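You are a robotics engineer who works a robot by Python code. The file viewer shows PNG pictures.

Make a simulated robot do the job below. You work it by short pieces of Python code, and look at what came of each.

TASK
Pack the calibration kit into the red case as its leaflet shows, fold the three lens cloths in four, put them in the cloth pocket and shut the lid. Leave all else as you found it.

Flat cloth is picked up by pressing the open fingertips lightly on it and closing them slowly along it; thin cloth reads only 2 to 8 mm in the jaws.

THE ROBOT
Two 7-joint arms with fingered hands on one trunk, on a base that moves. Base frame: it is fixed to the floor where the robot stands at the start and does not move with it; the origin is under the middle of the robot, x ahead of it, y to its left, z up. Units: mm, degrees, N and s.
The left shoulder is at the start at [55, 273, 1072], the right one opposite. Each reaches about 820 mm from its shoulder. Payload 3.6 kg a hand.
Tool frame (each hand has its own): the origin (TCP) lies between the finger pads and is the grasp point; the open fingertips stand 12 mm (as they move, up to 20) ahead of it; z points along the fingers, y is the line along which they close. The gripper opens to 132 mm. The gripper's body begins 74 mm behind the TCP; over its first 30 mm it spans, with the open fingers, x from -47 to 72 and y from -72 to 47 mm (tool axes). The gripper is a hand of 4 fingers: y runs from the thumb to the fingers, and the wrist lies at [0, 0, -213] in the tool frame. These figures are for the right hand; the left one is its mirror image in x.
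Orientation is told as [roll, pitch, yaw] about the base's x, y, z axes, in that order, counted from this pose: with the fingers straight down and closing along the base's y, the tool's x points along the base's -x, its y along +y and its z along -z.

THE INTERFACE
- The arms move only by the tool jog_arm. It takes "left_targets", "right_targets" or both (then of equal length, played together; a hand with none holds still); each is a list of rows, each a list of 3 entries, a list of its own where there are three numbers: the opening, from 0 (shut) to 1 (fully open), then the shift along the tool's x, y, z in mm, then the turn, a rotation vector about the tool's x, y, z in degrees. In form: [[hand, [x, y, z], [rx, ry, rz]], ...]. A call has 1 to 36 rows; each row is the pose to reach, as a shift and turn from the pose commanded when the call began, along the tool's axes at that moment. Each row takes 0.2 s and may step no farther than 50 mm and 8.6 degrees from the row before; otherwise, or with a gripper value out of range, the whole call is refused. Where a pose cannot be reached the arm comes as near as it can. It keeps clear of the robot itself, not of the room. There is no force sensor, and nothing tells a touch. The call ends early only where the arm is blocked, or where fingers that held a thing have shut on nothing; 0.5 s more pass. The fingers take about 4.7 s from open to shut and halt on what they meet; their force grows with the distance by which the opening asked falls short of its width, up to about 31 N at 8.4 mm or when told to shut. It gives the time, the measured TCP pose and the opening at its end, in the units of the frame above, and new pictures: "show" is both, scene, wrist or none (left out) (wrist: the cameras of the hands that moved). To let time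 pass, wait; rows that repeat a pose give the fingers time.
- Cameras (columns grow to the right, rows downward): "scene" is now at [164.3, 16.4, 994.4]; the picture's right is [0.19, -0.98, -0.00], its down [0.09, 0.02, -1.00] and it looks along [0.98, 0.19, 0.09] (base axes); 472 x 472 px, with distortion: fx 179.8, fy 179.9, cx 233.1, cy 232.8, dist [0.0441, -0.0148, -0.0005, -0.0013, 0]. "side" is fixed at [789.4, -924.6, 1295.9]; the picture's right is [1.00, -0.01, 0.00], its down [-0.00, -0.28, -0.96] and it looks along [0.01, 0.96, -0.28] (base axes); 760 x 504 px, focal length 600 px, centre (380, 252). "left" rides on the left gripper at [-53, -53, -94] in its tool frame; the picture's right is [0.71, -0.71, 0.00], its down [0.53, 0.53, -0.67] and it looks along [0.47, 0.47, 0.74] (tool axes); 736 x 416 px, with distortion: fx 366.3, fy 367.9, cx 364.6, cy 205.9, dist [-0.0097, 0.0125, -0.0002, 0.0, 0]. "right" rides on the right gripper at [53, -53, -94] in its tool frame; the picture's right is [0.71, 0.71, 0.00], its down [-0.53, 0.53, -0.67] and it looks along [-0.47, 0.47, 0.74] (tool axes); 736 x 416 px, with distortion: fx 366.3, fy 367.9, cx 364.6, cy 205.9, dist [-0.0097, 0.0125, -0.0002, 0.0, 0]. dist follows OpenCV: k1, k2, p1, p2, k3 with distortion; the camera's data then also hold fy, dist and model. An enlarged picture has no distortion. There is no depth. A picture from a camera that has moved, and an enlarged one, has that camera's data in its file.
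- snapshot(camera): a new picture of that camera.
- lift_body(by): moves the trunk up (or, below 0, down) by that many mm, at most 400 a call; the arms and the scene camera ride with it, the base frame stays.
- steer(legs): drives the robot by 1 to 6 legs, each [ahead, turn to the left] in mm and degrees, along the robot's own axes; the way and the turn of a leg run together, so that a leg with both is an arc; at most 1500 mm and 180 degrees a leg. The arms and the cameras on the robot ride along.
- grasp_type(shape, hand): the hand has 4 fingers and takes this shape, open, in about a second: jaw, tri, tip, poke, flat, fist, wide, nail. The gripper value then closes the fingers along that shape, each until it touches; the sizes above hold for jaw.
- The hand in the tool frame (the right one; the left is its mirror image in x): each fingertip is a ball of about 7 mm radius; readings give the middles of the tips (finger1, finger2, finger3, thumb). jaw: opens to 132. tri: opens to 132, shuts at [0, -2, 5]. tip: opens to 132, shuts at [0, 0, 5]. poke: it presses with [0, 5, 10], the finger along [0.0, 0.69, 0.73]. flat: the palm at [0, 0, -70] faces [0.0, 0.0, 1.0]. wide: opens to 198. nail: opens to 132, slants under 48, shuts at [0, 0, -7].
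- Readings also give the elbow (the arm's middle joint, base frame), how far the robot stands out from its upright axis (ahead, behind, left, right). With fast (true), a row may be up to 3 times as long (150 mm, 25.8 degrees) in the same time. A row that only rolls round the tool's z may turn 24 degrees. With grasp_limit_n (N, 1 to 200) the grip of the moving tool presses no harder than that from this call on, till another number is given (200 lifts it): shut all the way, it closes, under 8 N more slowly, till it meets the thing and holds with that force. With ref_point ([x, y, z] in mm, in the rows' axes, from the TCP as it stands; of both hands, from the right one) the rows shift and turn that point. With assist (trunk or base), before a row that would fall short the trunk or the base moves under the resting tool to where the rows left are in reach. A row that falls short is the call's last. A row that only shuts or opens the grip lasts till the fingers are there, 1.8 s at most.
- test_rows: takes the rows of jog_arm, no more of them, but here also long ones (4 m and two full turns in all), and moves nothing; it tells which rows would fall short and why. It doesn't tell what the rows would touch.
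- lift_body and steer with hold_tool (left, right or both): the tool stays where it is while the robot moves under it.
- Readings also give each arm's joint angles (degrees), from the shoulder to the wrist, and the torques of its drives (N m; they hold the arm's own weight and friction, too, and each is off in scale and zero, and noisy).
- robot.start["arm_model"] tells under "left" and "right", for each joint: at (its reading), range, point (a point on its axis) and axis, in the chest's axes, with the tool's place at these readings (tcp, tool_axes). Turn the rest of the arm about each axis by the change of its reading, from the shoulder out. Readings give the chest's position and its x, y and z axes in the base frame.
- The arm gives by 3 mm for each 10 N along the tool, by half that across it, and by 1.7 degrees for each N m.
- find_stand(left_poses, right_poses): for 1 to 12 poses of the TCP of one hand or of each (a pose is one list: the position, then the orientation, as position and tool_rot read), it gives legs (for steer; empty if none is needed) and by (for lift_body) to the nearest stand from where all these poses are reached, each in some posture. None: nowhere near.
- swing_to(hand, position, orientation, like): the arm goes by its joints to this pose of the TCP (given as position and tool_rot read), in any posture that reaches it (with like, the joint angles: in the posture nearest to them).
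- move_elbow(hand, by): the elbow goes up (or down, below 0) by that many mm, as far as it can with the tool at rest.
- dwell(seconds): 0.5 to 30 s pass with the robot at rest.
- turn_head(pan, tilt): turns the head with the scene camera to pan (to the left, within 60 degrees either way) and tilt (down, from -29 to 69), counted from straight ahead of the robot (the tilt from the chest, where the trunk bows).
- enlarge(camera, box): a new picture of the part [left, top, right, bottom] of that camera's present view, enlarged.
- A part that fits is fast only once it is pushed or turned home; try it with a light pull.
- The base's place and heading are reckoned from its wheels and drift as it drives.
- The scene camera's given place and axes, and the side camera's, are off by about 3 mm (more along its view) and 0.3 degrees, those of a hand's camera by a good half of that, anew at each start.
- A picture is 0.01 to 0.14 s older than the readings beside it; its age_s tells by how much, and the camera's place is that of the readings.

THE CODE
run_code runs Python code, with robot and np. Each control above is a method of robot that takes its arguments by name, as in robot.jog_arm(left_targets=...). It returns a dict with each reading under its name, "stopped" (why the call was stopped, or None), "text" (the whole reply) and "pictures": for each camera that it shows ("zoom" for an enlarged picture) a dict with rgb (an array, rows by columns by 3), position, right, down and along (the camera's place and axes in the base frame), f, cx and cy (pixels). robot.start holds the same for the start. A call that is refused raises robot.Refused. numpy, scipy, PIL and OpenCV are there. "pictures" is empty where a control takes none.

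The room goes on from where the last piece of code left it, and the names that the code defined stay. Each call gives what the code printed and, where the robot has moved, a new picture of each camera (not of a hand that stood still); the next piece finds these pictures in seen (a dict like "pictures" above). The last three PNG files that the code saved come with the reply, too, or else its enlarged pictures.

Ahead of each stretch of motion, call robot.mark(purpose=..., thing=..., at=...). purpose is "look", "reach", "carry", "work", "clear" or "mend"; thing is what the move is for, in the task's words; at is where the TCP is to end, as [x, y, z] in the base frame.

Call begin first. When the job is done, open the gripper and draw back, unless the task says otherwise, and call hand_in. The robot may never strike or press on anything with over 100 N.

Request:
begin()

```text
The code runs in /workdir/runs/start0.
time: 0.0
left_position: [471.0, 324.8, 1086.7]
left_tool_rot: [0.0, 0.5, -0.2]
left_grip_width: 131.9
left_shape: jaw
left_fingertips: [[-73.2, -0.1, 5.1], [0.1, 73.9, 5.8], [73.0, -0.5, 5.0], [-0.4, -72.8, 5.3]]
left_joint angles: [129.5, 73.2, -103.0, 86.2, -56.7, 98.3, -54.7]
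left_joint torques: [11.39, -0.48, 5.1, -2.53, 0.05, -0.03, 0.02]
left_elbow: [226.9, 469.0, 1246.1]
right_position: [351.0, -64.6, 1084.5]
right_tool_rot: [0.4, 0.0, -0.3]
right_grip_width: 131.9
right_shape: jaw
right_fingertips: [[72.3, 0.3, 5.3], [0.4, 72.1, 5.0], [-72.0, 0.3, 5.5], [0.0, -72.5, 5.2]]
right_joint angles: [123.9, 46.6, -72.1, 101.3, 125.9, -96.4, -4.3]
right_joint torques: [10.47, 4.27, 4.62, -2.12, -0.07, -0.2, -0.09]
right_elbow: [303.1, -347.1, 1248.0]
trunk travel left (down, up): [-319.0, 356.0]
robot x, y, heading: [-2.0, 4.7, -0.0]
stands out: [550.0, 250.0, 540.0, 400.0]
chest position: [18.1, 0.1, 1041.9]
chest axes: [[0.9966, 0.0, -0.0826], [0.0, 1.0, 0.0], [0.0826, 0.0, 0.9966]]
head pan, tilt: [10.8, -5.2]
at 0 s; pictures: scene, right, left, side
```

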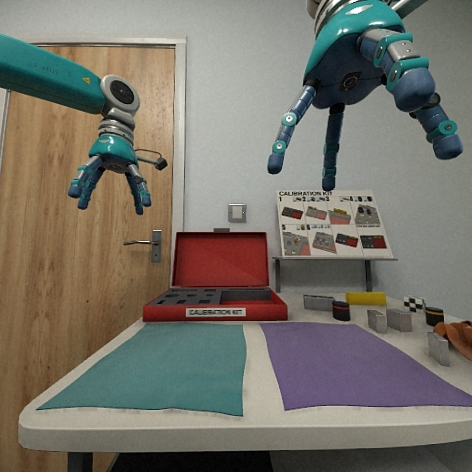

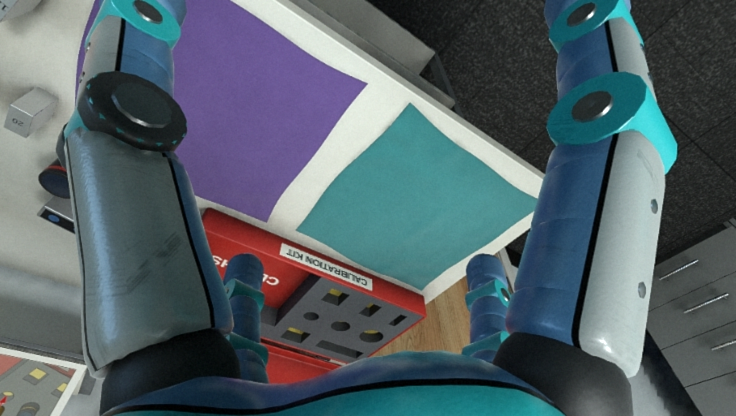

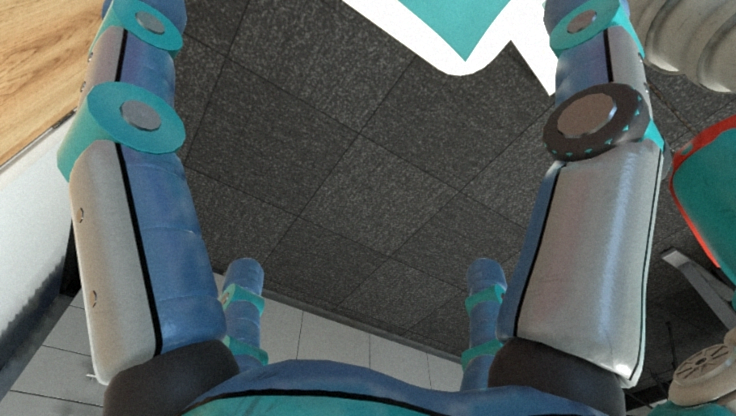

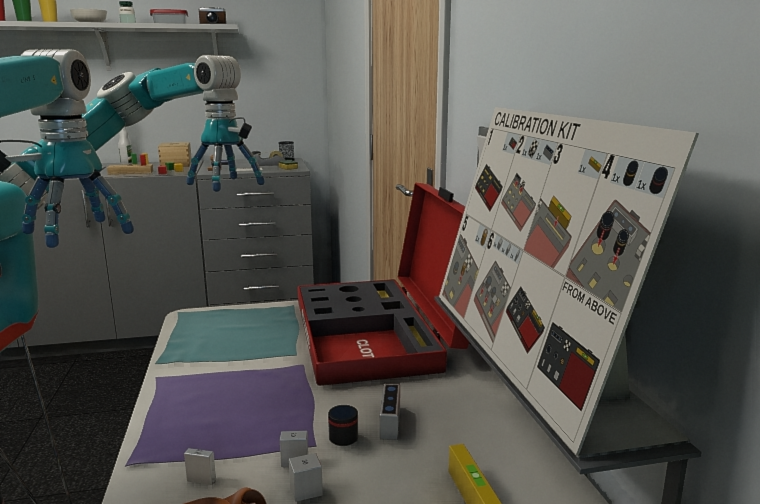

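```python
from PIL import Image
import cv2, json
def save(p,name):
    Image.fromarray(np.asarray(p['rgb']).astype(np.uint8)).save(name)
print(robot.start.keys())
print(robot.start['arm_model'])
for k,p in robot.start['pictures'].items():
    print(k,{a:b for a,b in p.items() if a!='rgb'})
r=robot.enlarge(camera='scene',box=[270,180,405,270]); save(r['pictures']['zoom'],'a.png'); print(r['text'])
r=robot.enlarge(camera='side',box=[430,90,720,470]); save(r['pictures']['zoom'],'b.png')
r=robot.enlarge(camera='scene',box=[290,270,472,390]); save(r['pictures']['zoom'],'c.png')
```

```text
dict_keys(['stopped', 'text', 'time', 'left_position', 'left_tool_rot', 'left_grip_width', 'left_shape', 'left_fingertips', 'left_joint angles', 'left_joint torques', 'left_elbow', 'right_position', 'right_tool_rot', 'right_grip_width', 'right_shape', 'right_fingertips', 'right_joint angles', 'right_joint torques', 'right_elbow', 'trunk travel left (down, up)', 'robot x, y, heading', 'stands out', 'chest position', 'chest axes', 'head pan, tilt', 'pictures', 'arm_model'])
{'left': {'at': [129.55, 73.19, -102.97, 86.2, -56.69, 98.27, -54.66], 'range': [[-66.0, 170.0], [-23.0, 147.0], [-147.0, 147.0], [2.0, 144.0], [-164.0, 164.0], [-115.0, 115.0], [-172.0, 172.0]], 'point': [[18.9, 214.5, 1.4], [34.4, 272.9, 32.9], [74.7, 337.1, 87.7], [191.1, 469.0, 220.4], [275.2, 437.2, 256.0], [430.4, 324.7, 295.9], [434.6, 324.7, 241.1]], 'axis': [[0.0003, -0.9553, -0.2955], [-0.6374, -0.2279, 0.7361], [-0.4307, -0.6868, -0.5856], [0.4777, 0.377, -0.7935], [-0.7926, 0.5745, -0.2041], [0.579, 0.8142, 0.0434], [-0.0751, 0.0003, 0.9972]], 'slides': [False, False, False, False, False, False, False], 'tcp': [446.4, 324.7, 83.6], 'tool_axes': [[-0.9972, 0.0026, -0.0751], [0.0026, 1.0, -0.0001], [0.0751, -0.0003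, -0.9972]]}, 'right': {'at': [123.94, 46.56, -72.07, 101.27, 125.9, -96.4, -4.33], 'range': [[-66.0, 170.0], [-23.0, 147.0], [-147.0, 147.0], [2.0, 144.0], [-164.0, 164.0], [-115.0, 115.0], [-172.0, 172.0]], 'point': [[18.9, -214.6, 1.4], [35.6, -273.4, 31.4], [103.2, -303.8, 88.5], [267.3, -347.2, 229.0], [295.6, -259.9, 259.3], [309.3, -66.0, 283.6], [313.9, -65.7, 228.8]], 'axis': [[-0.0003, -0.9553, 0.2955], [0.559, -0.2452, -0.7921], [0.7225, -0.3248, 0.6104], [-0.6571, -0.0479, 0.7523], [0.0698, 0.9898, 0.124], [0.9933, -0.0805, 0.0831], [0.0839, 0.0063, -0.9965]], 'slides': [False, False, False, False, False, False, False], 'tcp': [327.1, -64.7, 71.5], 'tool_axes': [[-0.9965, 0.0051, -0.0838], [0.0045, 1.0, 0.0067], [0.0839, 0.0063, -0.9965]]}}
scene {'position': array([164.3,  16.4, 994.4]), 'right': array([ 1.872e-01, -9.823e-01, -1.000e-04]), 'down': array([ 0.0879,  0.0169, -0.996 ]), 'along': array([0.9784, 0.1865, 0.0895]), 'f': 179.8, 'cx': 233.1, 'cy': 232.8, 'fy': 179.9, 'dist': array([ 0.0441, -0.0148, -0.0005, -0.0013,  0.    ]), 'model': 'radial', 'age_s': 0.071}
right {'position': array([ 297.4, -116.8, 1178.4]), 'right': array([-0.7029,  0.7113,  0.0043]), 'down': array([0.5293, 0.519 , 0.6712]), 'along': array([ 0.4752,  0.4741, -0.7412]), 'f': 366.3, 'cx': 364.6, 'cy': 205.9, 'fy': 367.9, 'dist': array([-0.0097,  0.0125, -0.0002,  0.    ,  0.    ]), 'model': 'radial', 'age_s': 0.085}
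left {'position': array([ 525.4,  270.8, 1180.1]), 'right': array([-0.7096, -0.7046,  0.0068]), 'down': array([-0.5182,  0.5284,  0.6725]), 'along': array([-0.4774,  0.4736, -0.7401]), 'f': 366.3, 'cx': 364.6, 'cy': 205.9, 'fy': 367.9, 'dist': array([-0.0097,  0.0125, -0.0002,  0.    ,  0.    ]), 'model': 'radial', 'age_s': 0.09}
side {'position': array([ 789.4, -924.6, 1295.9]), 'right': array([ 1.    , -0.0069,  0.    ]), 'down': array([-0.0019, -0.2774, -0.9608]), 'along': array([ 0.0066,  0.9607, -0.2774]), 'f': 599.9, 'cx': 380.0, 'cy': 252.0, 'age_s': 0.101}
3.60 times; it has an f, cx and cy of its own
at 0 s; pictures: a.png, b.png, c.png
```

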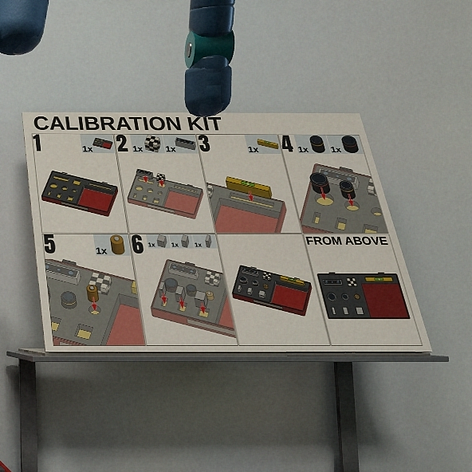

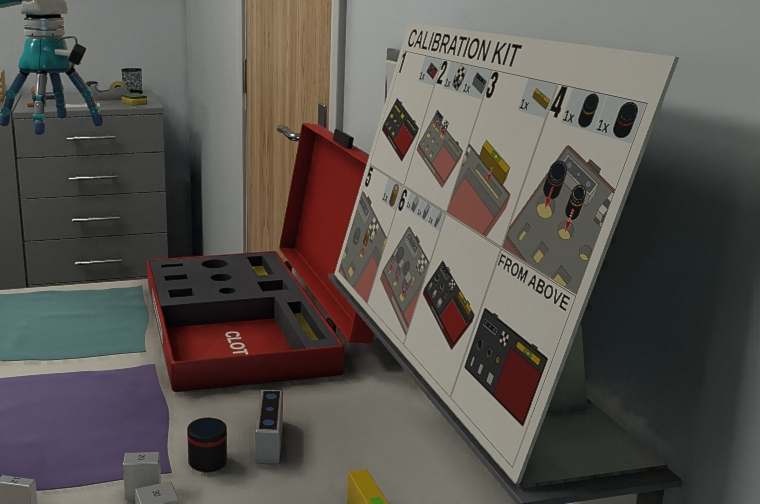

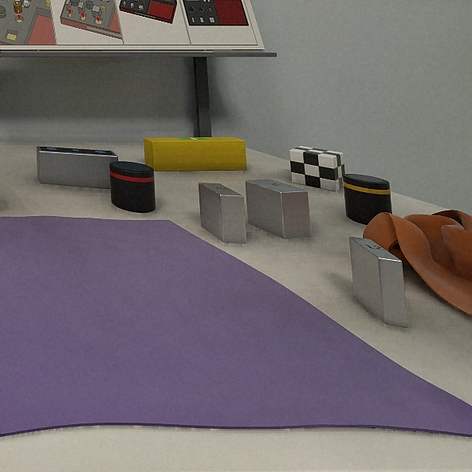

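```python
def zoom(cam,box,name,scale=2):
    r=robot.enlarge(camera=cam,box=box); p=r['pictures']['zoom']
    im=Image.fromarray(np.asarray(p['rgb']).astype(np.uint8))
    if scale!=1: im=im.resize((int(im.width*scale),int(im.height*scale)),Image.LANCZOS)
    im.save(name); return p
p=zoom('scene',[276,212,336,272],'a.png')
p=zoom('scene',[330,205,395,270],'b.png')
p=zoom('scene',[276,190,336,250],'c.png')
```

```text
at 0 s; pictures: a.png, b.png, c.png
```

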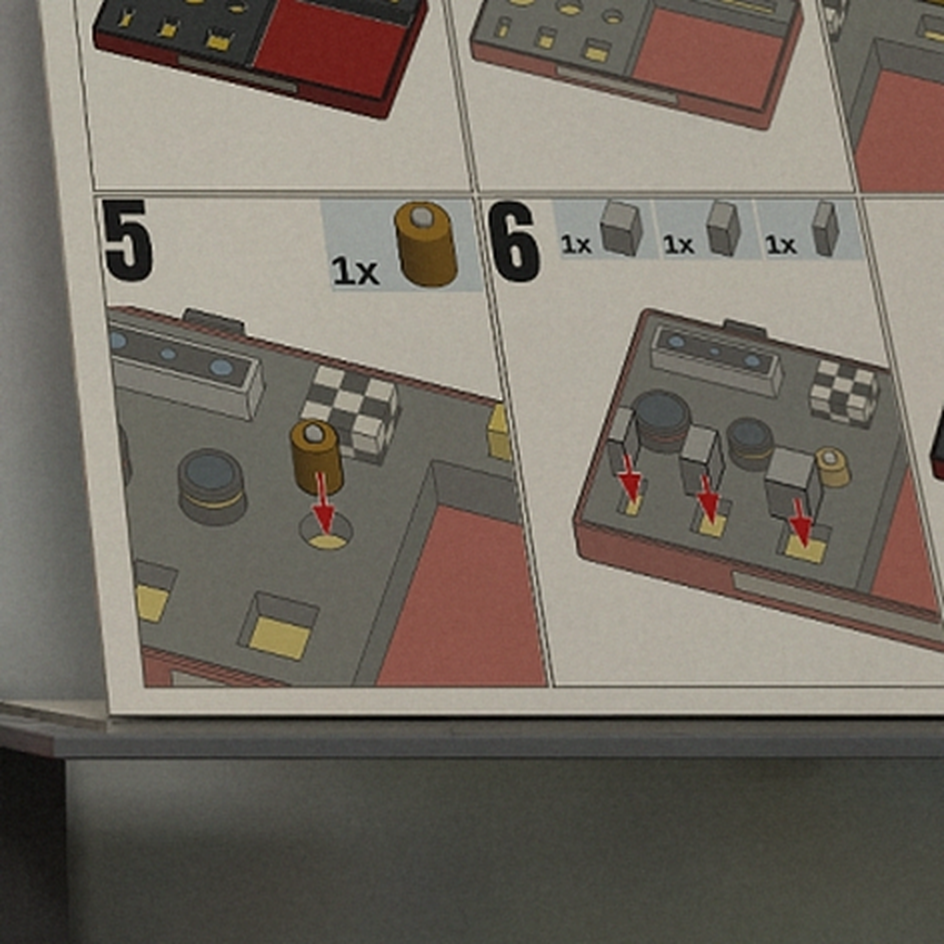

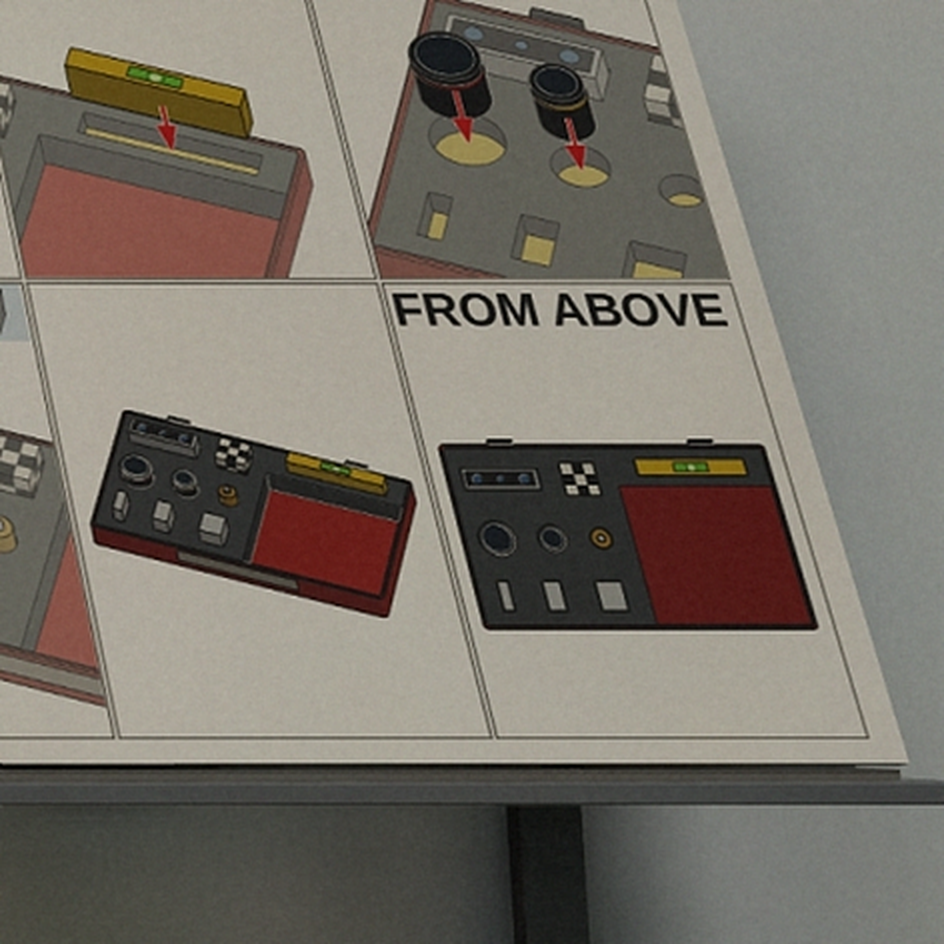

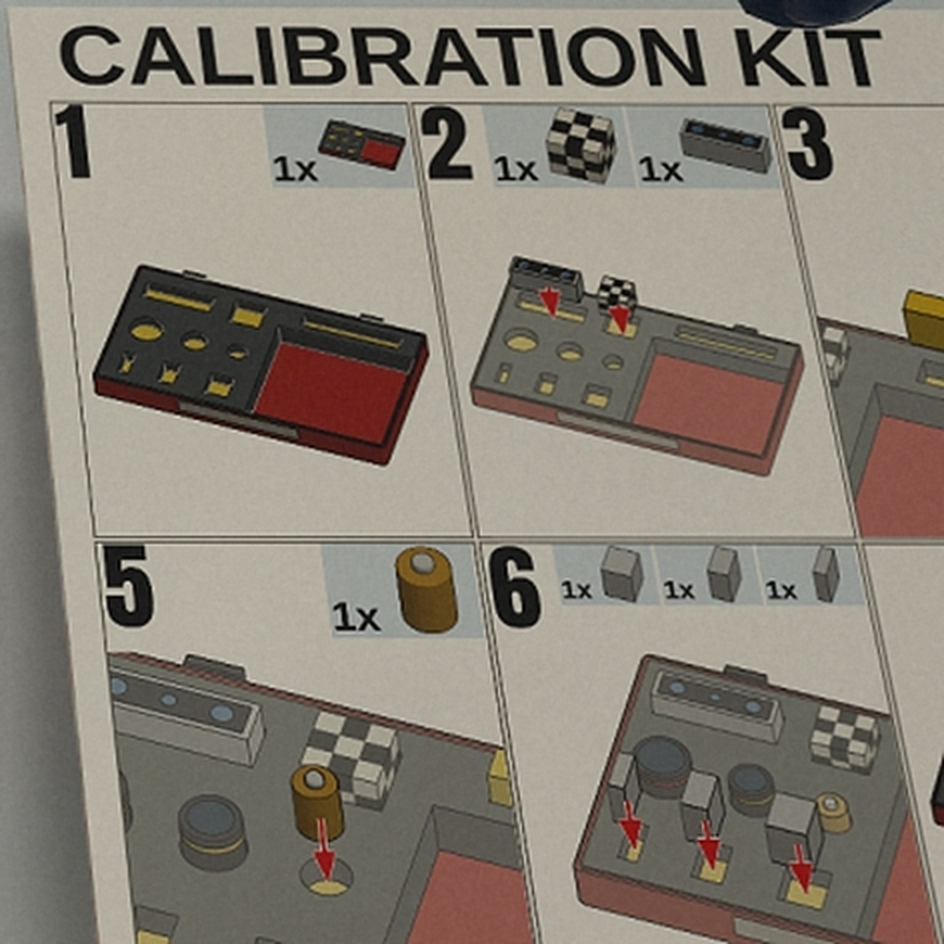

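```python
robot.mark(purpose='look',thing='calibration kit parts and lens cloths on the table',at=[351,-65,1085])
r=robot.turn_head(pan=-30,tilt=20)
print(r['text'])
p=r['pictures']['scene']; print({a:b for a,b in p.items() if a!='rgb'})
S1=p
p=zoom('scene',[150,170,400,330],'a.png')
```

```text
time: 1.5
left_position: [471.0, 324.5, 1086.8]
left_tool_rot: [0.0, 0.5, -0.2]
left_grip_width: 131.9
left_shape: jaw
left_fingertips: [[-73.2, -0.1, 5.1], [0.1, 73.9, 5.8], [73.0, -0.5, 5.0], [-0.4, -72.8, 5.3]]
left_joint angles: [129.5, 73.1, -103.0, 86.2, -56.7, 98.3, -54.6]
left_joint torques: [11.54, -0.58, 4.99, -2.67, 0.01, -0.03, 0.0]
left_elbow: [226.9, 469.0, 1246.1]
right_position: [351.0, -64.8, 1084.2]
right_tool_rot: [0.4, 0.0, -0.3]
right_grip_width: 131.9
right_shape: jaw
right_fingertips: [[72.3, 0.3, 5.3], [0.4, 72.1, 5.0], [-72.0, 0.3, 5.5], [0.0, -72.5, 5.2]]
right_joint angles: [123.9, 46.6, -72.1, 101.3, 125.9, -96.4, -4.3]
right_joint torques: [10.66, 3.98, 4.65, -2.13, -0.09, -0.22, -0.07]
right_elbow: [303.1, -347.1, 1248.0]
trunk travel left (down, up): [-319.0, 356.0]
robot x, y, heading: [-2.0, 4.7, -0.0]
stands out: [550.0, 250.0, 540.0, 400.0]
chest position: [18.1, 0.1, 1041.9]
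chest axes: [[0.9966, 0.0, -0.0826], [0.0, 1.0, 0.0], [0.0826, 0.0, 0.9966]]
head pan, tilt: [-29.9, 19.9]
{'position': array([159.2, -46.4, 954.2]), 'right': array([-4.990e-01, -8.666e-01,  5.000e-04]), 'down': array([-0.2958,  0.1698, -0.94  ]), 'along': array([ 0.8145, -0.4692, -0.3411]), 'f': 179.8, 'cx': 233.1, 'cy': 232.8, 'fy': 179.9, 'dist': array([ 0.0441, -0.0148, -0.0005, -0.0013,  0.    ]), 'model': 'radial', 'age_s': 0.081}
at 1 s; pictures: scene, side, a.png
```

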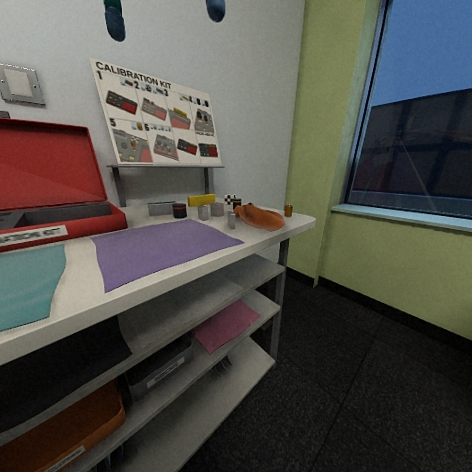

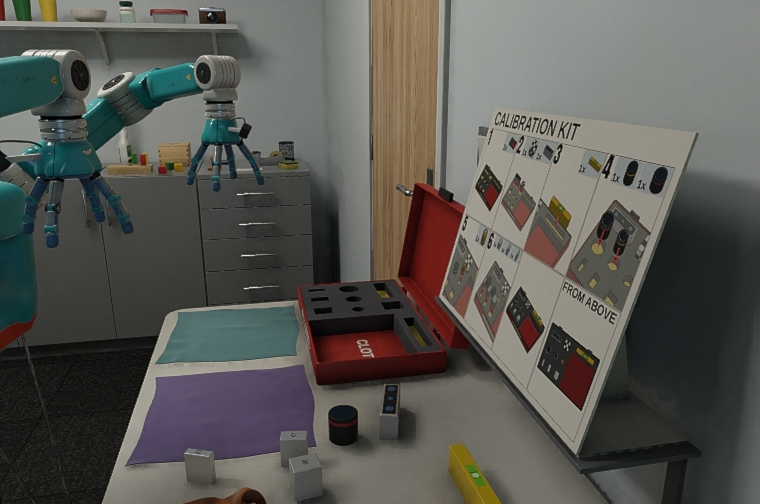

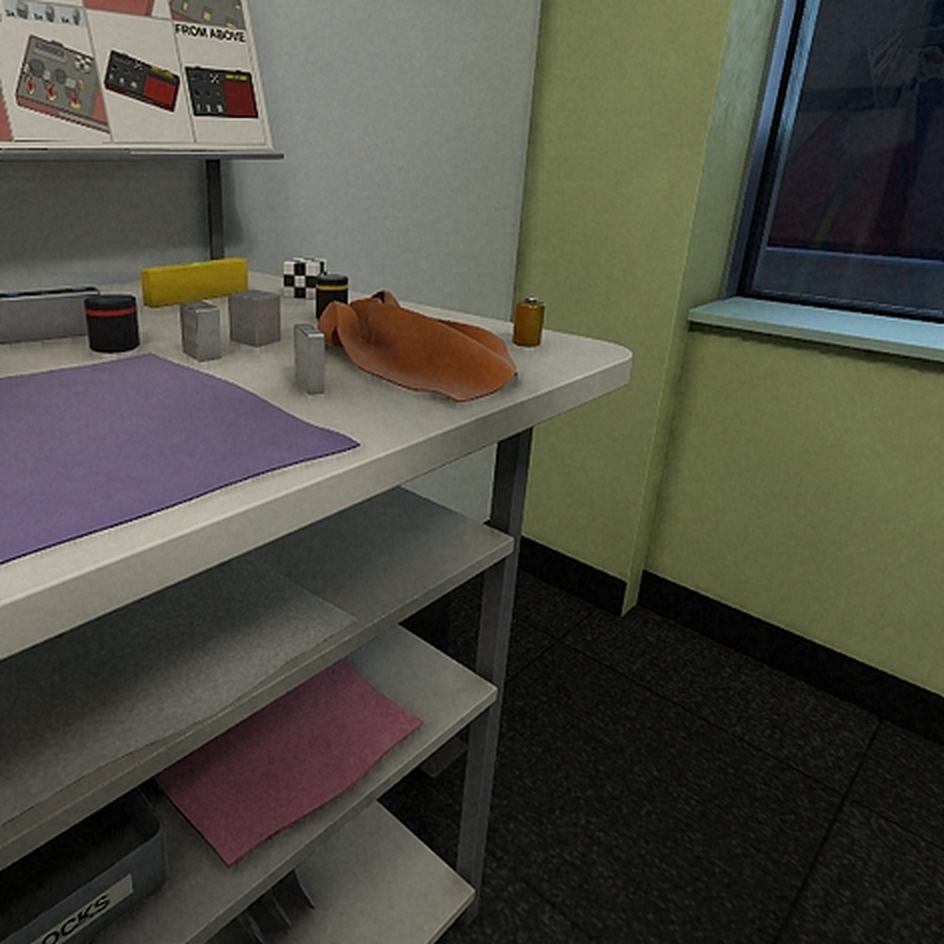

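```python
p=zoom('scene',[0,270,230,472],'a.png')
p=zoom('scene',[210,180,310,250],'b.png')
p=zoom('side',[280,260,480,400],'c.png',1.5)
```

```text
at 1 s; pictures: a.png, b.png, c.png
```

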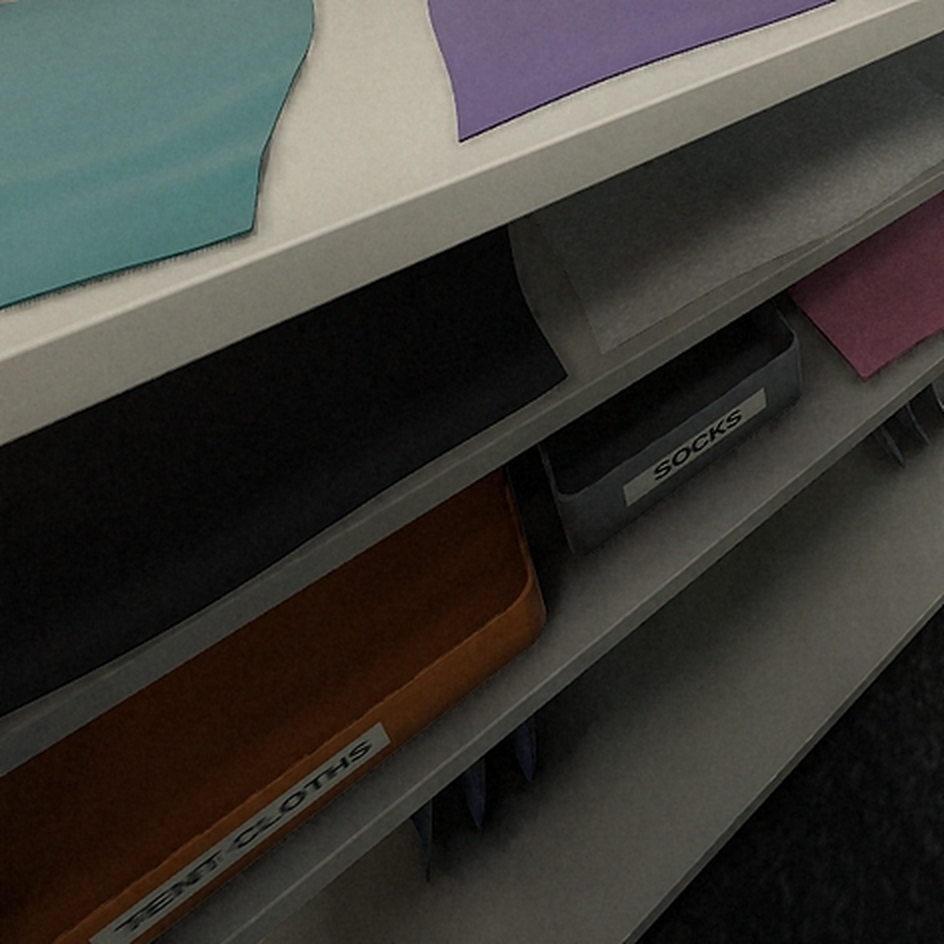

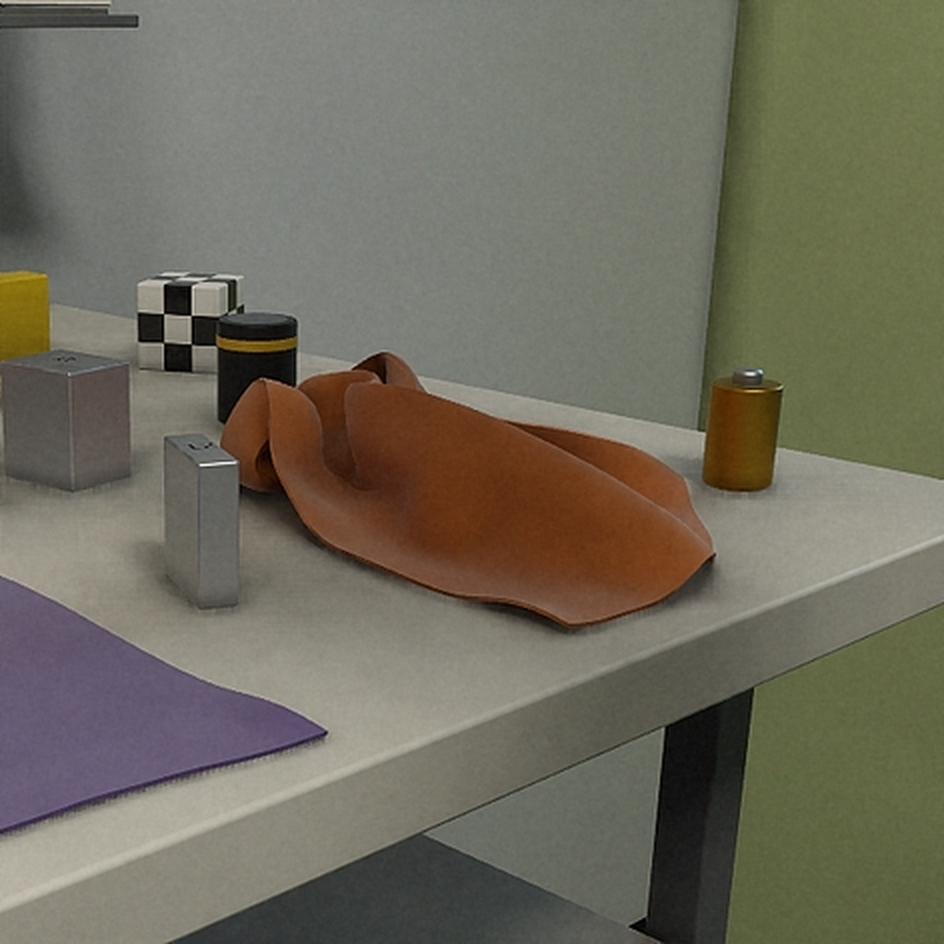

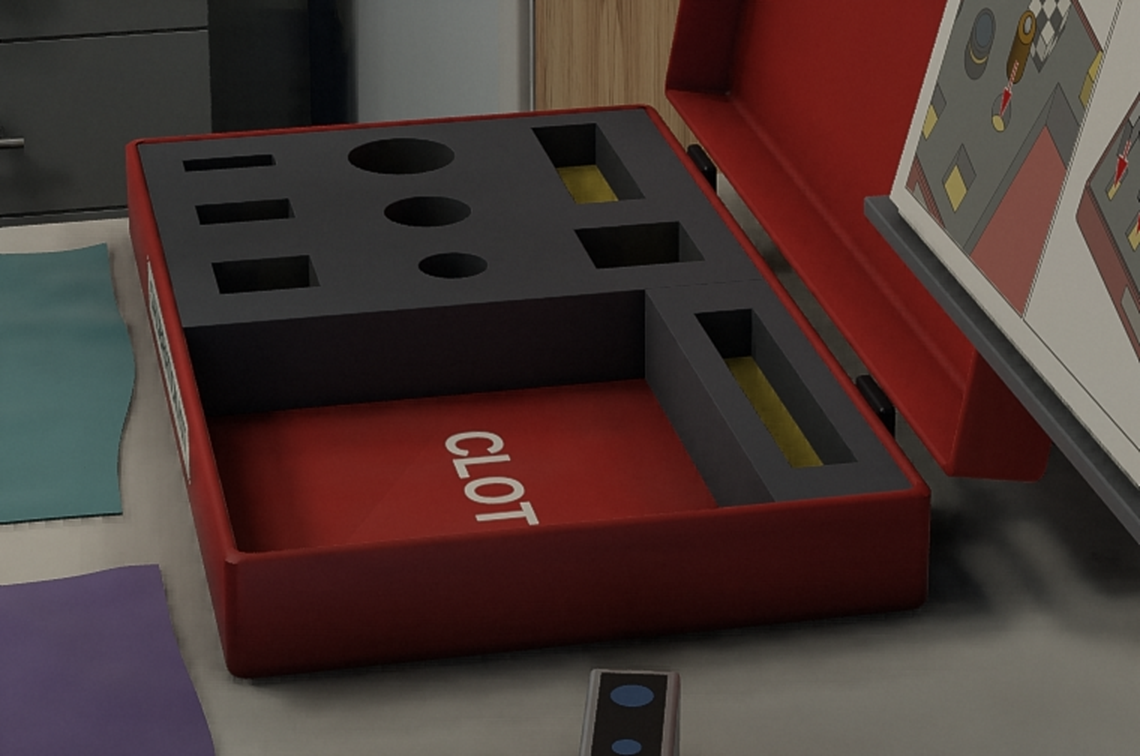

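```python
from scipy.spatial.transform import Rotation as Rot
from scipy.optimize import least_squares
A=np.array
def KD(p):
    K=A([[p['f'],0,p['cx']],[0,p.get('fy',p['f']),p['cy']],[0,0,1.]])
    d=p.get('dist',None); d=np.zeros(5) if d is None else A(d,float)
    return K,d
def Rc(p):
    M=np.stack([p['right'],p['down'],p['along']],1).astype(float)
    u,s,vt=np.linalg.svd(M); return u@vt
def ray(p,uv):
    K,d=KD(p); n=cv2.undistortPointsIter(A(uv,float).reshape(1,1,2),K,d,None,None,(3,50,1e-9)).ravel()
    v=Rc(p)@A([n[0],n[1],1]); return A(p['position'],float),v/np.linalg.norm(v)
def onz(p,uv,z):
    o,v=ray(p,uv); return o+v*(z-o[2])/v[2]
def proj(p,X):
    X=A(X,float).reshape(-1,3); K,d=KD(p); c=(X-p['position'])@Rc(p)
    return cv2.projectPoints(c,np.zeros(3),np.zeros(3),K,d)[0].reshape(-1,2)
def tri(*obs):
    M=np.zeros((3,3));b=np.zeros(3);rs=[]
    for p,uv in obs:
        o,v=ray(p,uv);P=np.eye(3)-np.outer(v,v);M+=P;b+=P@o;rs.append((o,P))
    X=np.linalg.solve(M,b); return X.round(1),[round(np.linalg.norm(P@(X-o)),1) for o,P in rs]
np.set_printoptions(suppress=True,precision=2,linewidth=150)
S0=robot.start['pictures']['scene'];D0=robot.start['pictures']['side'];R0=robot.start['pictures']['right']
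print('purple near right',tri((S1,(244,242)),(D0,(127,464))))
print('purple near left',tri((S1,(105,293)),(D0,(157,378)),(S0,(285,410)),(R0,(367,83))))
print('purple far left',tri((S0,(260,323)),(D0,(304,365)),(R0,(267,222))))
print('purple far right',tri((S0,(360,324)),(D0,(316,446))))
print('teal near right',tri((S0,(243,416)),(D0,(156,363)),(R0,(410,102))))
print('teal far right',tri((S0,(245,324)),(D0,(297,354)),(R0,(295,230))))
print('teal far left',tri((S0,(149,323)),(D0,(295,306)),(R0,(421,290))))
print('teal near left',tri((S0,(37,408)),(D0,(178,312))))
```

```text
purple near right (array([ 457.9, -241.8,  805.9]), [np.float64(3.7), np.float64(3.7)])
purple near left (array([412.6,   0.9, 802.3]), [np.float64(3.3), np.float64(3.9), np.float64(1.2), np.float64(1.5)])
purple far left (array([659. ,  42.7, 805.2]), [np.float64(3.6), np.float64(3.5), np.float64(2.6)])
purple far right (array([ 704.4, -207.9,  808. ]), [np.float64(4.1), np.float64(4.1)])
teal near right (array([393.9,  50. , 806.1]), [np.float64(3.1), np.float64(4.0), np.float64(1.0)])
teal far right (array([641.7,  80. , 807.6]), [np.float64(4.4), np.float64(4.4), np.float64(2.6)])
teal far left (array([607.5, 325.5, 807.1]), [np.float64(4.2), np.float64(3.2), np.float64(2.4)])
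teal near left (array([357.9, 294.4, 806.3]), [np.float64(2.7), np.float64(2.7)])
at 1 s; pictures: none, as the robot has not moved
```

```python
Z1=zoom('side',[290,270,420,356],'a.png',2)
Z2=zoom('right',[200,200,440,380],'b.png',2)
Z3=zoom('side',[170,370,520,504],'c.png',2)
print(Z1['rgb'].shape,Z2['rgb'].shape,Z3['rgb'].shape)
```

```text
(504, 760, 3) (416, 736, 3) (504, 760, 3)
at 1 s; pictures: a.png, b.png, c.png
```

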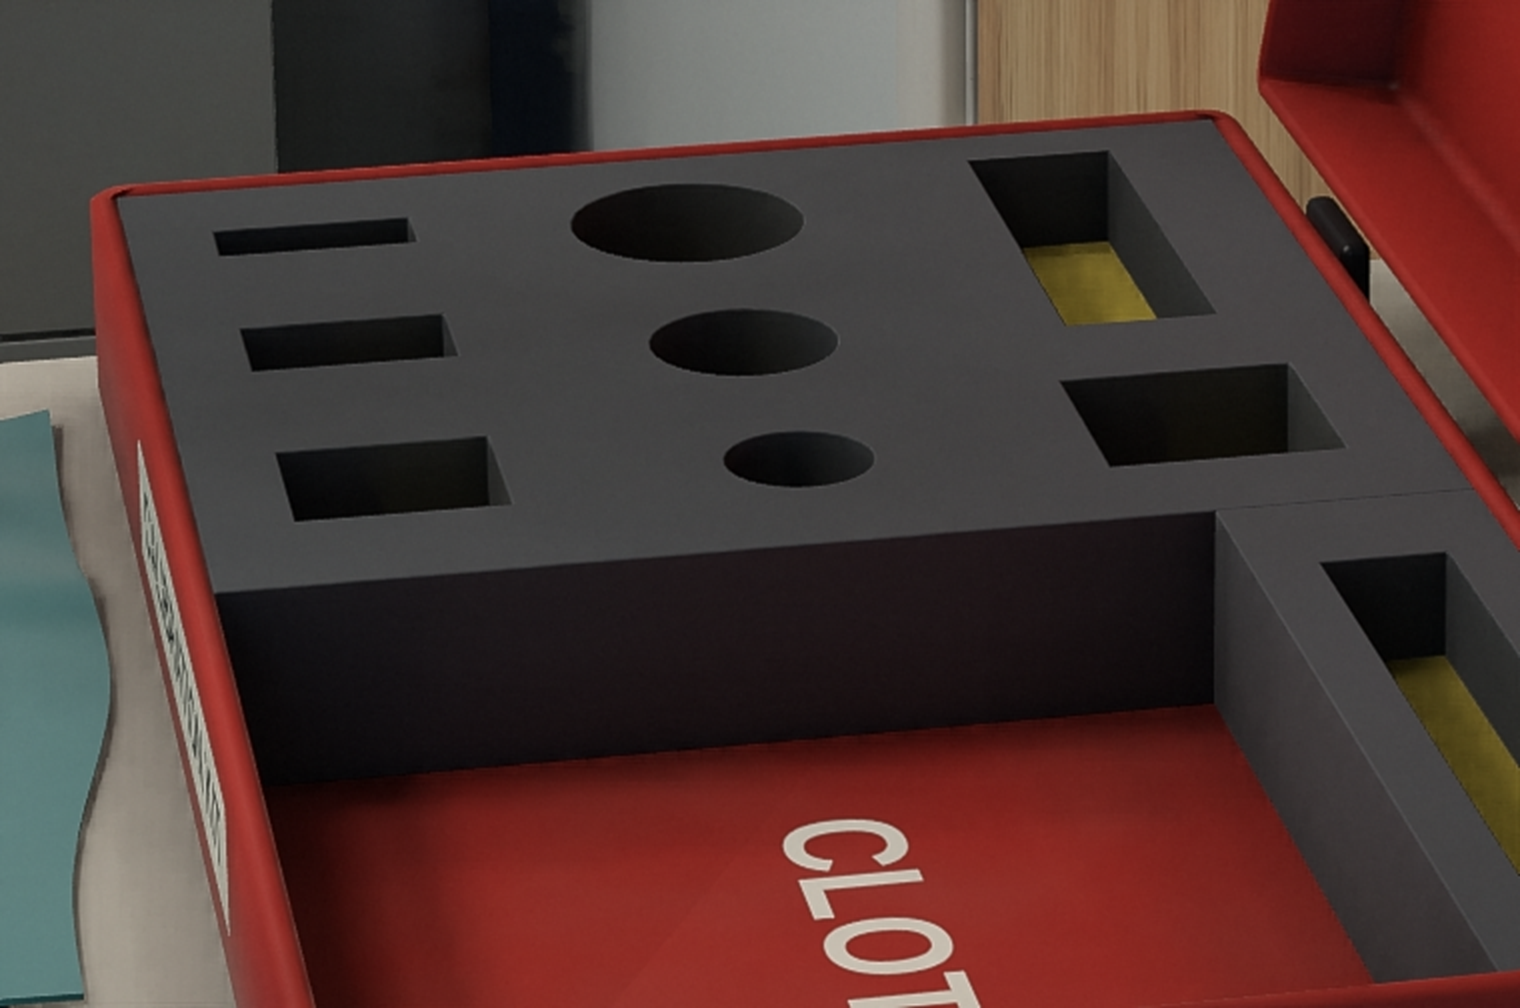

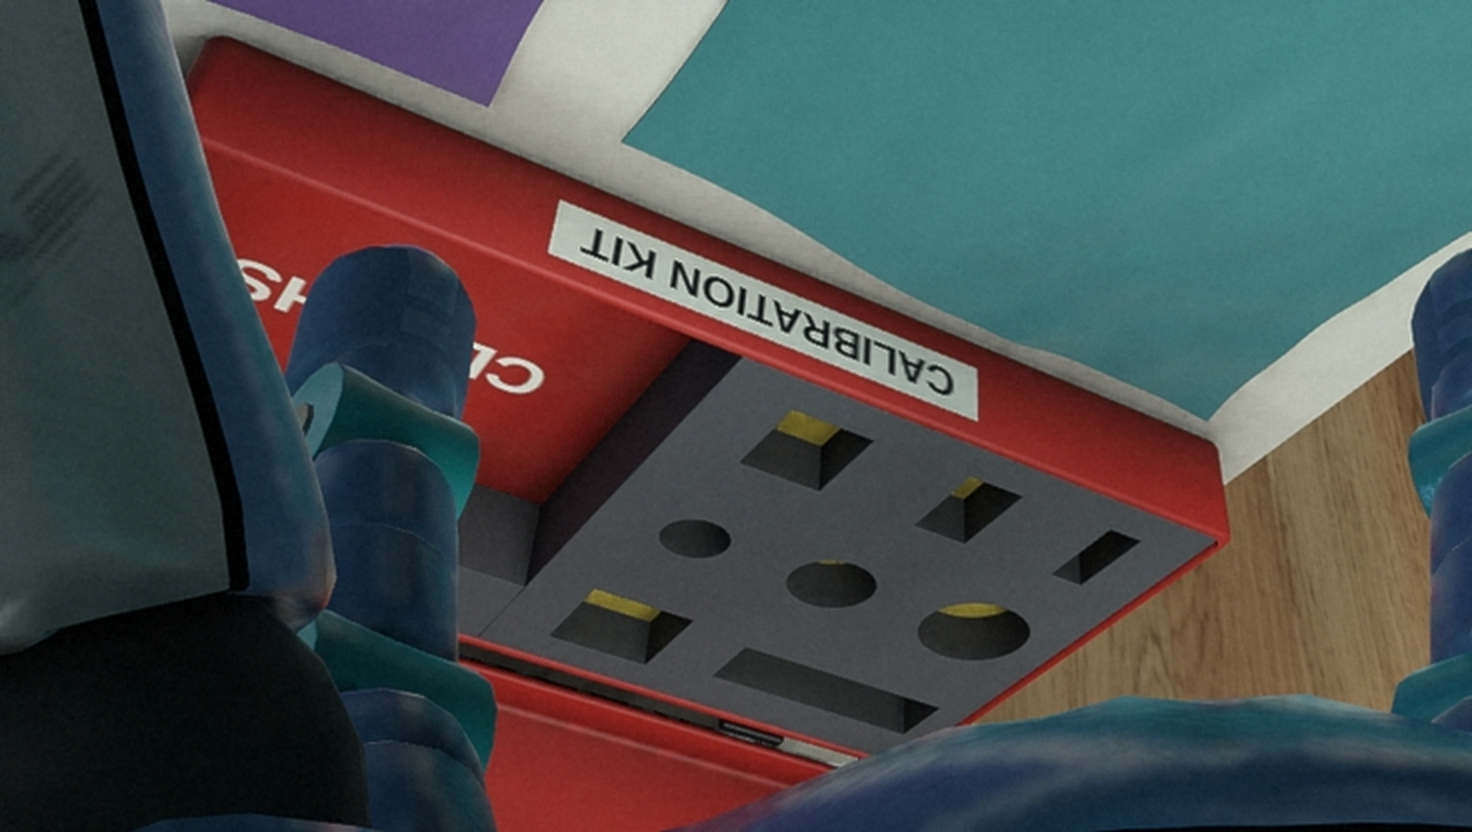

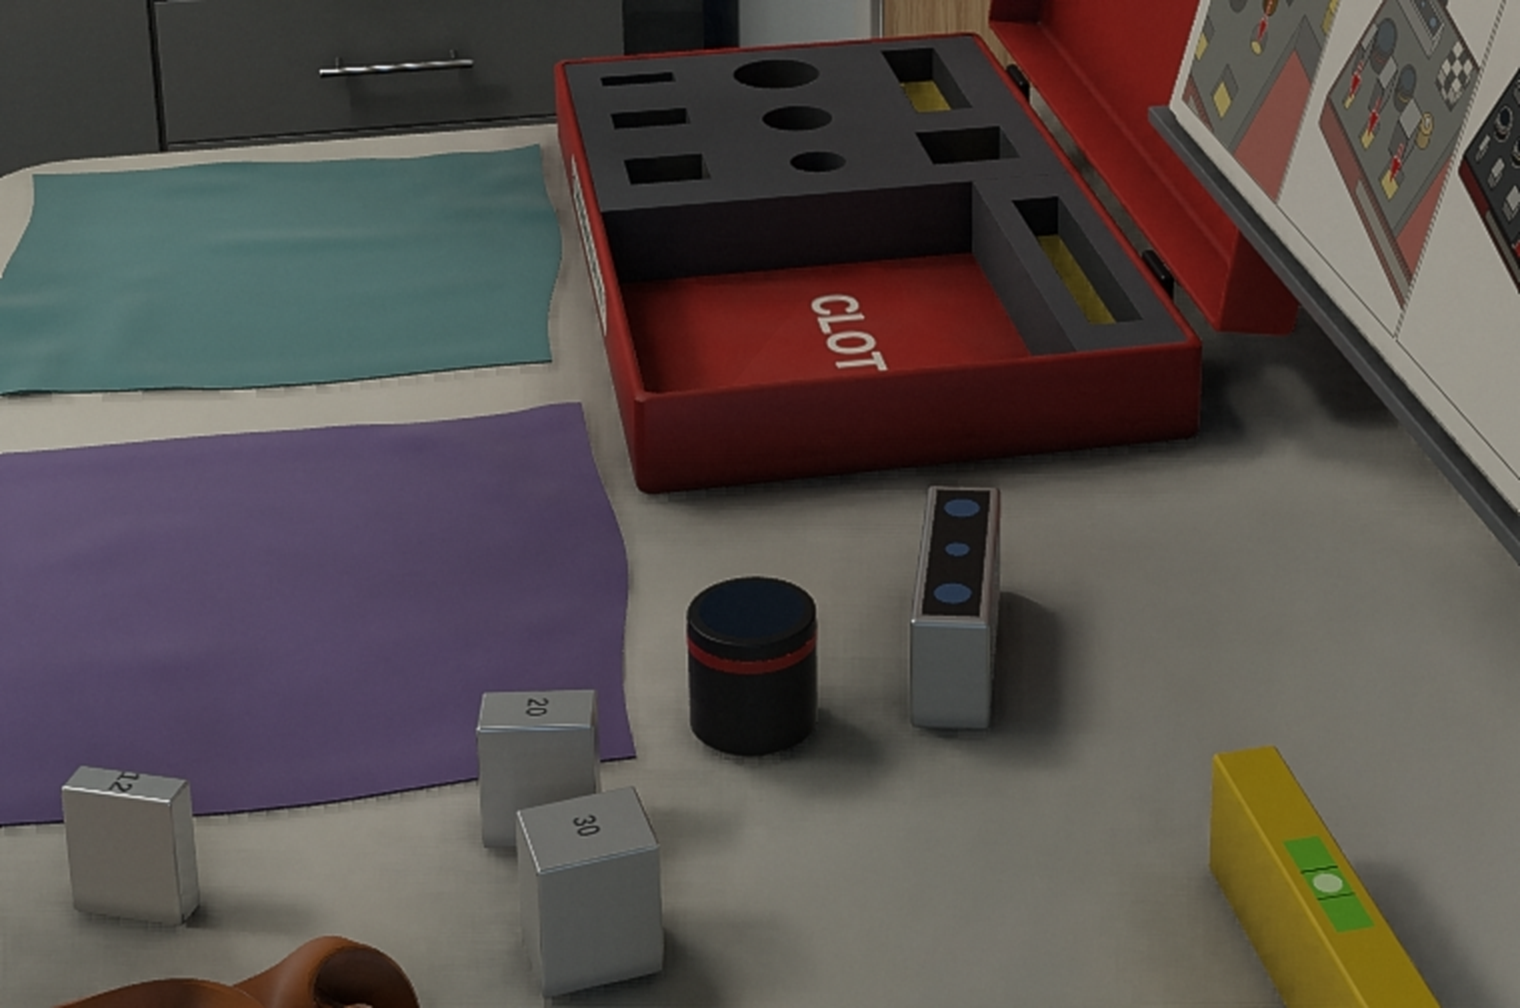

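```python
def sc(p,s):
    q=dict(p); q['f']=p['f']*s; q['cx']=p['cx']*s; q['cy']=p['cy']*s
    if 'fy' in p: q['fy']=p['fy']*s
    im=Image.fromarray(np.asarray(p['rgb']).astype(np.uint8)); q['rgb']=A(im.resize((int(im.width*s),int(im.height*s)),Image.LANCZOS)); return q
def zoom(cam,box,name=None,scale=2):
    r=robot.enlarge(camera=cam,box=[int(b) for b in box]); q=sc(r['pictures']['zoom'],scale)
    if name: save(q,name)
    return q
Z1=sc(Z1,2);Z2=sc(Z2,2);Z3=sc(Z3,2)
# corners: near-left, far-left, far-right, near-right (as seen from the robot)
side={'b12':[(213,232),(407,218),(416,241),(220,256)],'b20':[(240,329),(442,315),(458,355),(252,371)],'b30':[(275,453),(487,436),(513,504),(294,521)],
'cam':[(967,161),(1108,151),(1215,314),(1065,326)],'cube':[(1059,381),(1287,364),(1345,448),(1111,467)]}
rt={'b12':[(1140,540),(1080,584),(1053,574),(1113,530)],'b20':[(1022,496),(964,541),(917,524),(974,478)],'b30':[(873,440),(820,489),(740,461),(792,410)],
'cam':[(938,708),(905,732),(714,673),(746,647)],'cube':[(692,621),(645,663),(550,634),(594,589)]}
for k in side:
    print(k,[tri((Z1,a),(Z2,b)) for a,b in zip(side[k],rt[k])])
print(tri((Z1,(116,197)),(Z2,(1217,543))),tri((Z1,(216,594)),(Z2,(741,357))),tri((Z1,(1215,512)),(Z2,(526,585))),tri((Z1,(1214,703)),(Z2,(540,502))))
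```

```text
b12 [(array([639.1, 323.6, 847.6]), [np.float64(1.7), np.float64(1.7)]), (array([675. , 330.8, 847.6]), [np.float64(1.8), np.float64(1.8)]), (array([677.7, 318.8, 847.3]), [np.float64(1.8), np.float64(1.8)]), (array([641.7, 311.8, 847.2]), [np.float64(1.5), np.float64(1.5)])]
b20 [(array([649.5, 272.3, 847.3]), [np.float64(1.6), np.float64(1.6)]), (array([685.5, 279.5, 846.9]), [np.float64(2.0), np.float64(2.0)]), (array([689.8, 259.9, 846.5]), [np.float64(2.1), np.float64(2.1)]), (array([653.7, 252.6, 846.8]), [np.float64(1.5), np.float64(1.5)])]
b30 [(array([661.7, 212. , 846.9]), [np.float64(1.7), np.float64(1.7)]), (array([697.7, 220.1, 846.3]), [np.float64(2.2), np.float64(2.2)]), (array([704.3, 189. , 846.1]), [np.float64(2.2), np.float64(2.2)]), (array([668. , 181. , 846.8]), [np.float64(1.7), np.float64(1.7)])]
cam [(array([781.2, 360.5, 848.5]), [np.float64(1.8), np.float64(1.8)]), (array([808.5, 367.8, 847.5]), [np.float64(2.3), np.float64(2.3)]), (array([826.6, 278.3, 846.7]), [np.float64(2.5), np.float64(2.5)]), (array([799.3, 272.2, 847.3]), [np.float64(1.8), np.float64(1.8)])]
cube [(array([798. , 243.9, 847.5]), [np.float64(1.8), np.float64(1.8)]), (array([838.8, 252.8, 846.8]), [np.float64(2.3), np.float64(2.3)]), (array([847.2, 212.4, 846.4]), [np.float64(2.4), np.float64(2.4)]), (array([806.5, 203.4, 846.9]), [np.float64(2.1), np.float64(2.1)])]
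(array([618.8, 342.6, 848.7]), [np.float64(0.9), np.float64(0.9)]) (array([658.1, 150.6, 846.4]), [np.float64(1.6), np.float64(1.6)]) (array([823.8, 184.5, 846. ]), [np.float64(2.3), np.float64(2.3)]) (array([823.7, 183.5, 811.1]), [np.float64(2.5), np.float64(2.5)])
at 1 s; pictures: none, as the robot has not moved
```

```python
def rect(P):
    P=A(P); e=[np.linalg.norm(P[(i+1)%4,:2]-P[i,:2]) for i in range(4)]
    an=[np.degrees(np.arctan2(*(P[(i+1)%4,:2]-P[i,:2])[::-1])) for i in range(4)]
    return P.mean(0).round(1),np.round(e,1),np.round(an,1)
for k in side:
    print(k,rect([onz(Z1,a,845.5) for a in side[k]]),rect([onz(Z2,a,847) for a in rt[k]]))
for nm,(l,r_) in {'L':((571,224),(803,220)),'M':((649,344),(838,340)),'S':((723,461),(874,458))}.items():
    a,b=onz(Z1,l,845.5),onz(Z1,r_,845.5);print(nm,(a+b)/2,np.linalg.norm(a-b))
zt=803.5
def height(p,bot,top,z0):
    B=onz(p,bot,z0); o,v=ray(p,top); t=np.dot(B[:2]-o[:2],v[:2])/np.dot(v[:2],v[:2]); return B,(o+v*t)[2]-z0
print('case',height(Z3,(645,492),(645,398),zt),height(Z3,(1197,435),(1198,343),zt))
for nm,bot,top,pts in [('b12',(75,912),(62,789),[(62,789),(79,767),(190,781),(173,803)]),('b20',(483,846),(476,730),[(476,730),(484,693),(597,690),(594,727)]),
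   ('b30',(545,994),(537,872),[(537,872),(516,809),(635,787),(658,848)]),('cam',(912,724),(909,622),[(909,622),(929,486),(1000,488),(991,624)])]:
    B,h=height(Z3,bot,top,zt); print(nm,B,h,rect([onz(Z3,q,zt+h) for q in pts]))
B,h=height(Z3,(752,753),(752,646),zt); a,b=onz(Z3,(687,611),zt+h),onz(Z3,(816,611),zt+h); print('lensL',h,(a+b)/2,np.linalg.norm(a-b))
B,h=height(Z3,(1211,868),(1213,756),zt); print('level',h,onz(Z3,(1213,756),zt+h),onz(Z3,(1274,746),zt+h),onz(Z3,(1328,883),zt+h))
for nm,uv in {'cube':(232,209),'brass':(288,217),'lensM':(237,214),'levelR':(215,205)}.items(): print(nm,onz(S1,uv,805))
print(onz(S1,(317,220),805),onz(S1,(0,337),805),onz(S1,(280,232),805))
```

```text
b12 (array([658. , 331.3, 845.5]), array([37. , 13.3, 37.1, 13.7]), array([  12. ,  -78. , -167.4,  101.7])) (array([656.7, 319.4, 847. ]), array([36.5, 12.7, 36.2, 12.3]), array([  11.2,  -80. , -169.4,  101.2]))
b20 (array([669.5, 274.5, 845.5]), array([37.1, 21.2, 37.3, 22. ]), array([  11. ,  -77.8, -167.8,  101.6])) (array([667.1, 263.5, 847. ]), array([35.4, 20.4, 35.3, 20.4]), array([  10.1,  -79.4, -169.9,  100.9]))
b30 (array([683.1, 207.9, 845.5]), array([37.2, 32.6, 37.5, 32.1]), array([  12.2,  -78.1, -168.5,  101.4])) (array([679.7, 197.8, 847. ]), array([35.2, 31.7, 35.3, 31.5]), array([  11.4,  -78.5, -168.9,  101.3]))
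cam (array([804.7, 331.1, 845.5]), array([28.3, 93.7, 28.3, 94. ]), array([  11.8,  -78.7, -167.5,  101.3])) (array([801.1, 317.3, 847. ]), array([25.4, 91.8, 25.4, 91.2]), array([  11.4,  -79.7, -170.1,  100.3]))
cube (array([823.6, 237.3, 845.5]), array([42. , 42.2, 41.9, 42.6]), array([  11.4,  -78.3, -168. ,  101.8])) (array([818.7, 225.4, 847. ]), array([39.4, 41.3, 39.8, 41.9]), array([  10.9,  -79.7, -168.3,   99.7]))
L [728.38 339.12 845.5 ] 44.219808617850575
M [741.46 274.14 845.5 ] 34.36373034545293
S [753.08 216.11 845.5 ] 26.265437125075955
case (array([692.78, -21.61, 803.5 ]), np.float64(39.758101436084644)) (array([910.61,  23.64, 803.5 ]), np.float64(40.4109604201966))
b12 [ 548.86 -271.2   803.5 ] 41.51754098433912 (array([ 566.7, -269.4,  845. ]), array([10.8, 34.9, 10.7, 34.5]), array([  81.1,  -11.7, -101.4,  168.5]))
b20 [ 663.59 -240.89  803.5 ] 40.41642088889887 (array([ 680.5, -230.4,  843.9]), array([19.7, 34.6, 19.8, 35.2]), array([  91.7,    2.3,  -86.4, -177.9]))
b30 [ 691.01 -307.7   803.5 ] 39.809469288669106 (array([ 701.9, -288.3,  843.3]), array([30.2, 34.6, 29.9, 34. ]), array([ 108.8,   17.3,  -72.2, -162.2]))
cam [ 794.55 -177.38  803.5 ] 37.78714050154872 (array([ 810.4, -133.1,  841.3]), array([90.5, 25.4, 90.1, 26.6]), array([ 85.1,  -3.7, -94.1, 177. ]))
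lensL 39.000533633574605 [ 742.33 -172.37  842.5 ] 41.994336202832734
level 38.55633568472649 [ 883.19 -252.95  842.06] [ 901.97 -248.01  842.06] [ 907.76 -312.38  842.06]
cube [ 748.59 -381.03  805.  ]
brass [ 556.25 -477.66  805.  ]
lensM [ 671.83 -357.04  805.  ]
levelR [ 851.51 -356.99  805.  ]
[ 487.48 -525.97  805.  ] [377.69  75.67 805.  ] [ 463.03 -354.51  805.  ]
at 1 s; pictures: none, as the robot has not moved
```

```python
def fs(L=None,R=None):
    kw={}
    if L: kw['left_poses']=L
    if R: kw['right_poses']=R
    try:
        r=robot.find_stand(**kw); print(r['text'])
    except Exception as e: print('ERR',e)
fs(R=[[775,-150,840,0,0,0]])
fs(R=[[805,320,880,0,0,0]])
fs(R=[[775,-150,840,0,0,0],[805,320,880,0,0,0]])
fs(L=[[805,320,880,0,0,0]])
fs(R=[[900,-300,830,0,0,0]])
fs(R=[[600,-100,830,0,0,0]],L=[[600,200,830,0,0,0]])
fs(R=[[775,-150,840,0,-25,0],[805,320,880,0,-25,0]])
```

```text
legs: [[150.0, 0.0], [0.0, 30.0]]
by: 0.0
legs: [[0.0, 63.4], [670.8, 0.0], [0.0, -63.4]]
by: 0.0
legs: [[150.0, 0.0], [0.0, 90.0]]
by: 0.0
legs: [[150.0, 0.0], [0.0, -60.0]]
by: 0.0
legs: [[0.0, -45.0], [212.1, 0.0], [0.0, 105.0]]
by: 0.0
legs: [[150.0, 0.0]]
by: 0.0
legs: [[0.0, 63.4], [167.7, 0.0], [0.0, -3.4]]
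by: 0.0
at 1 s; pictures: scene, side
```

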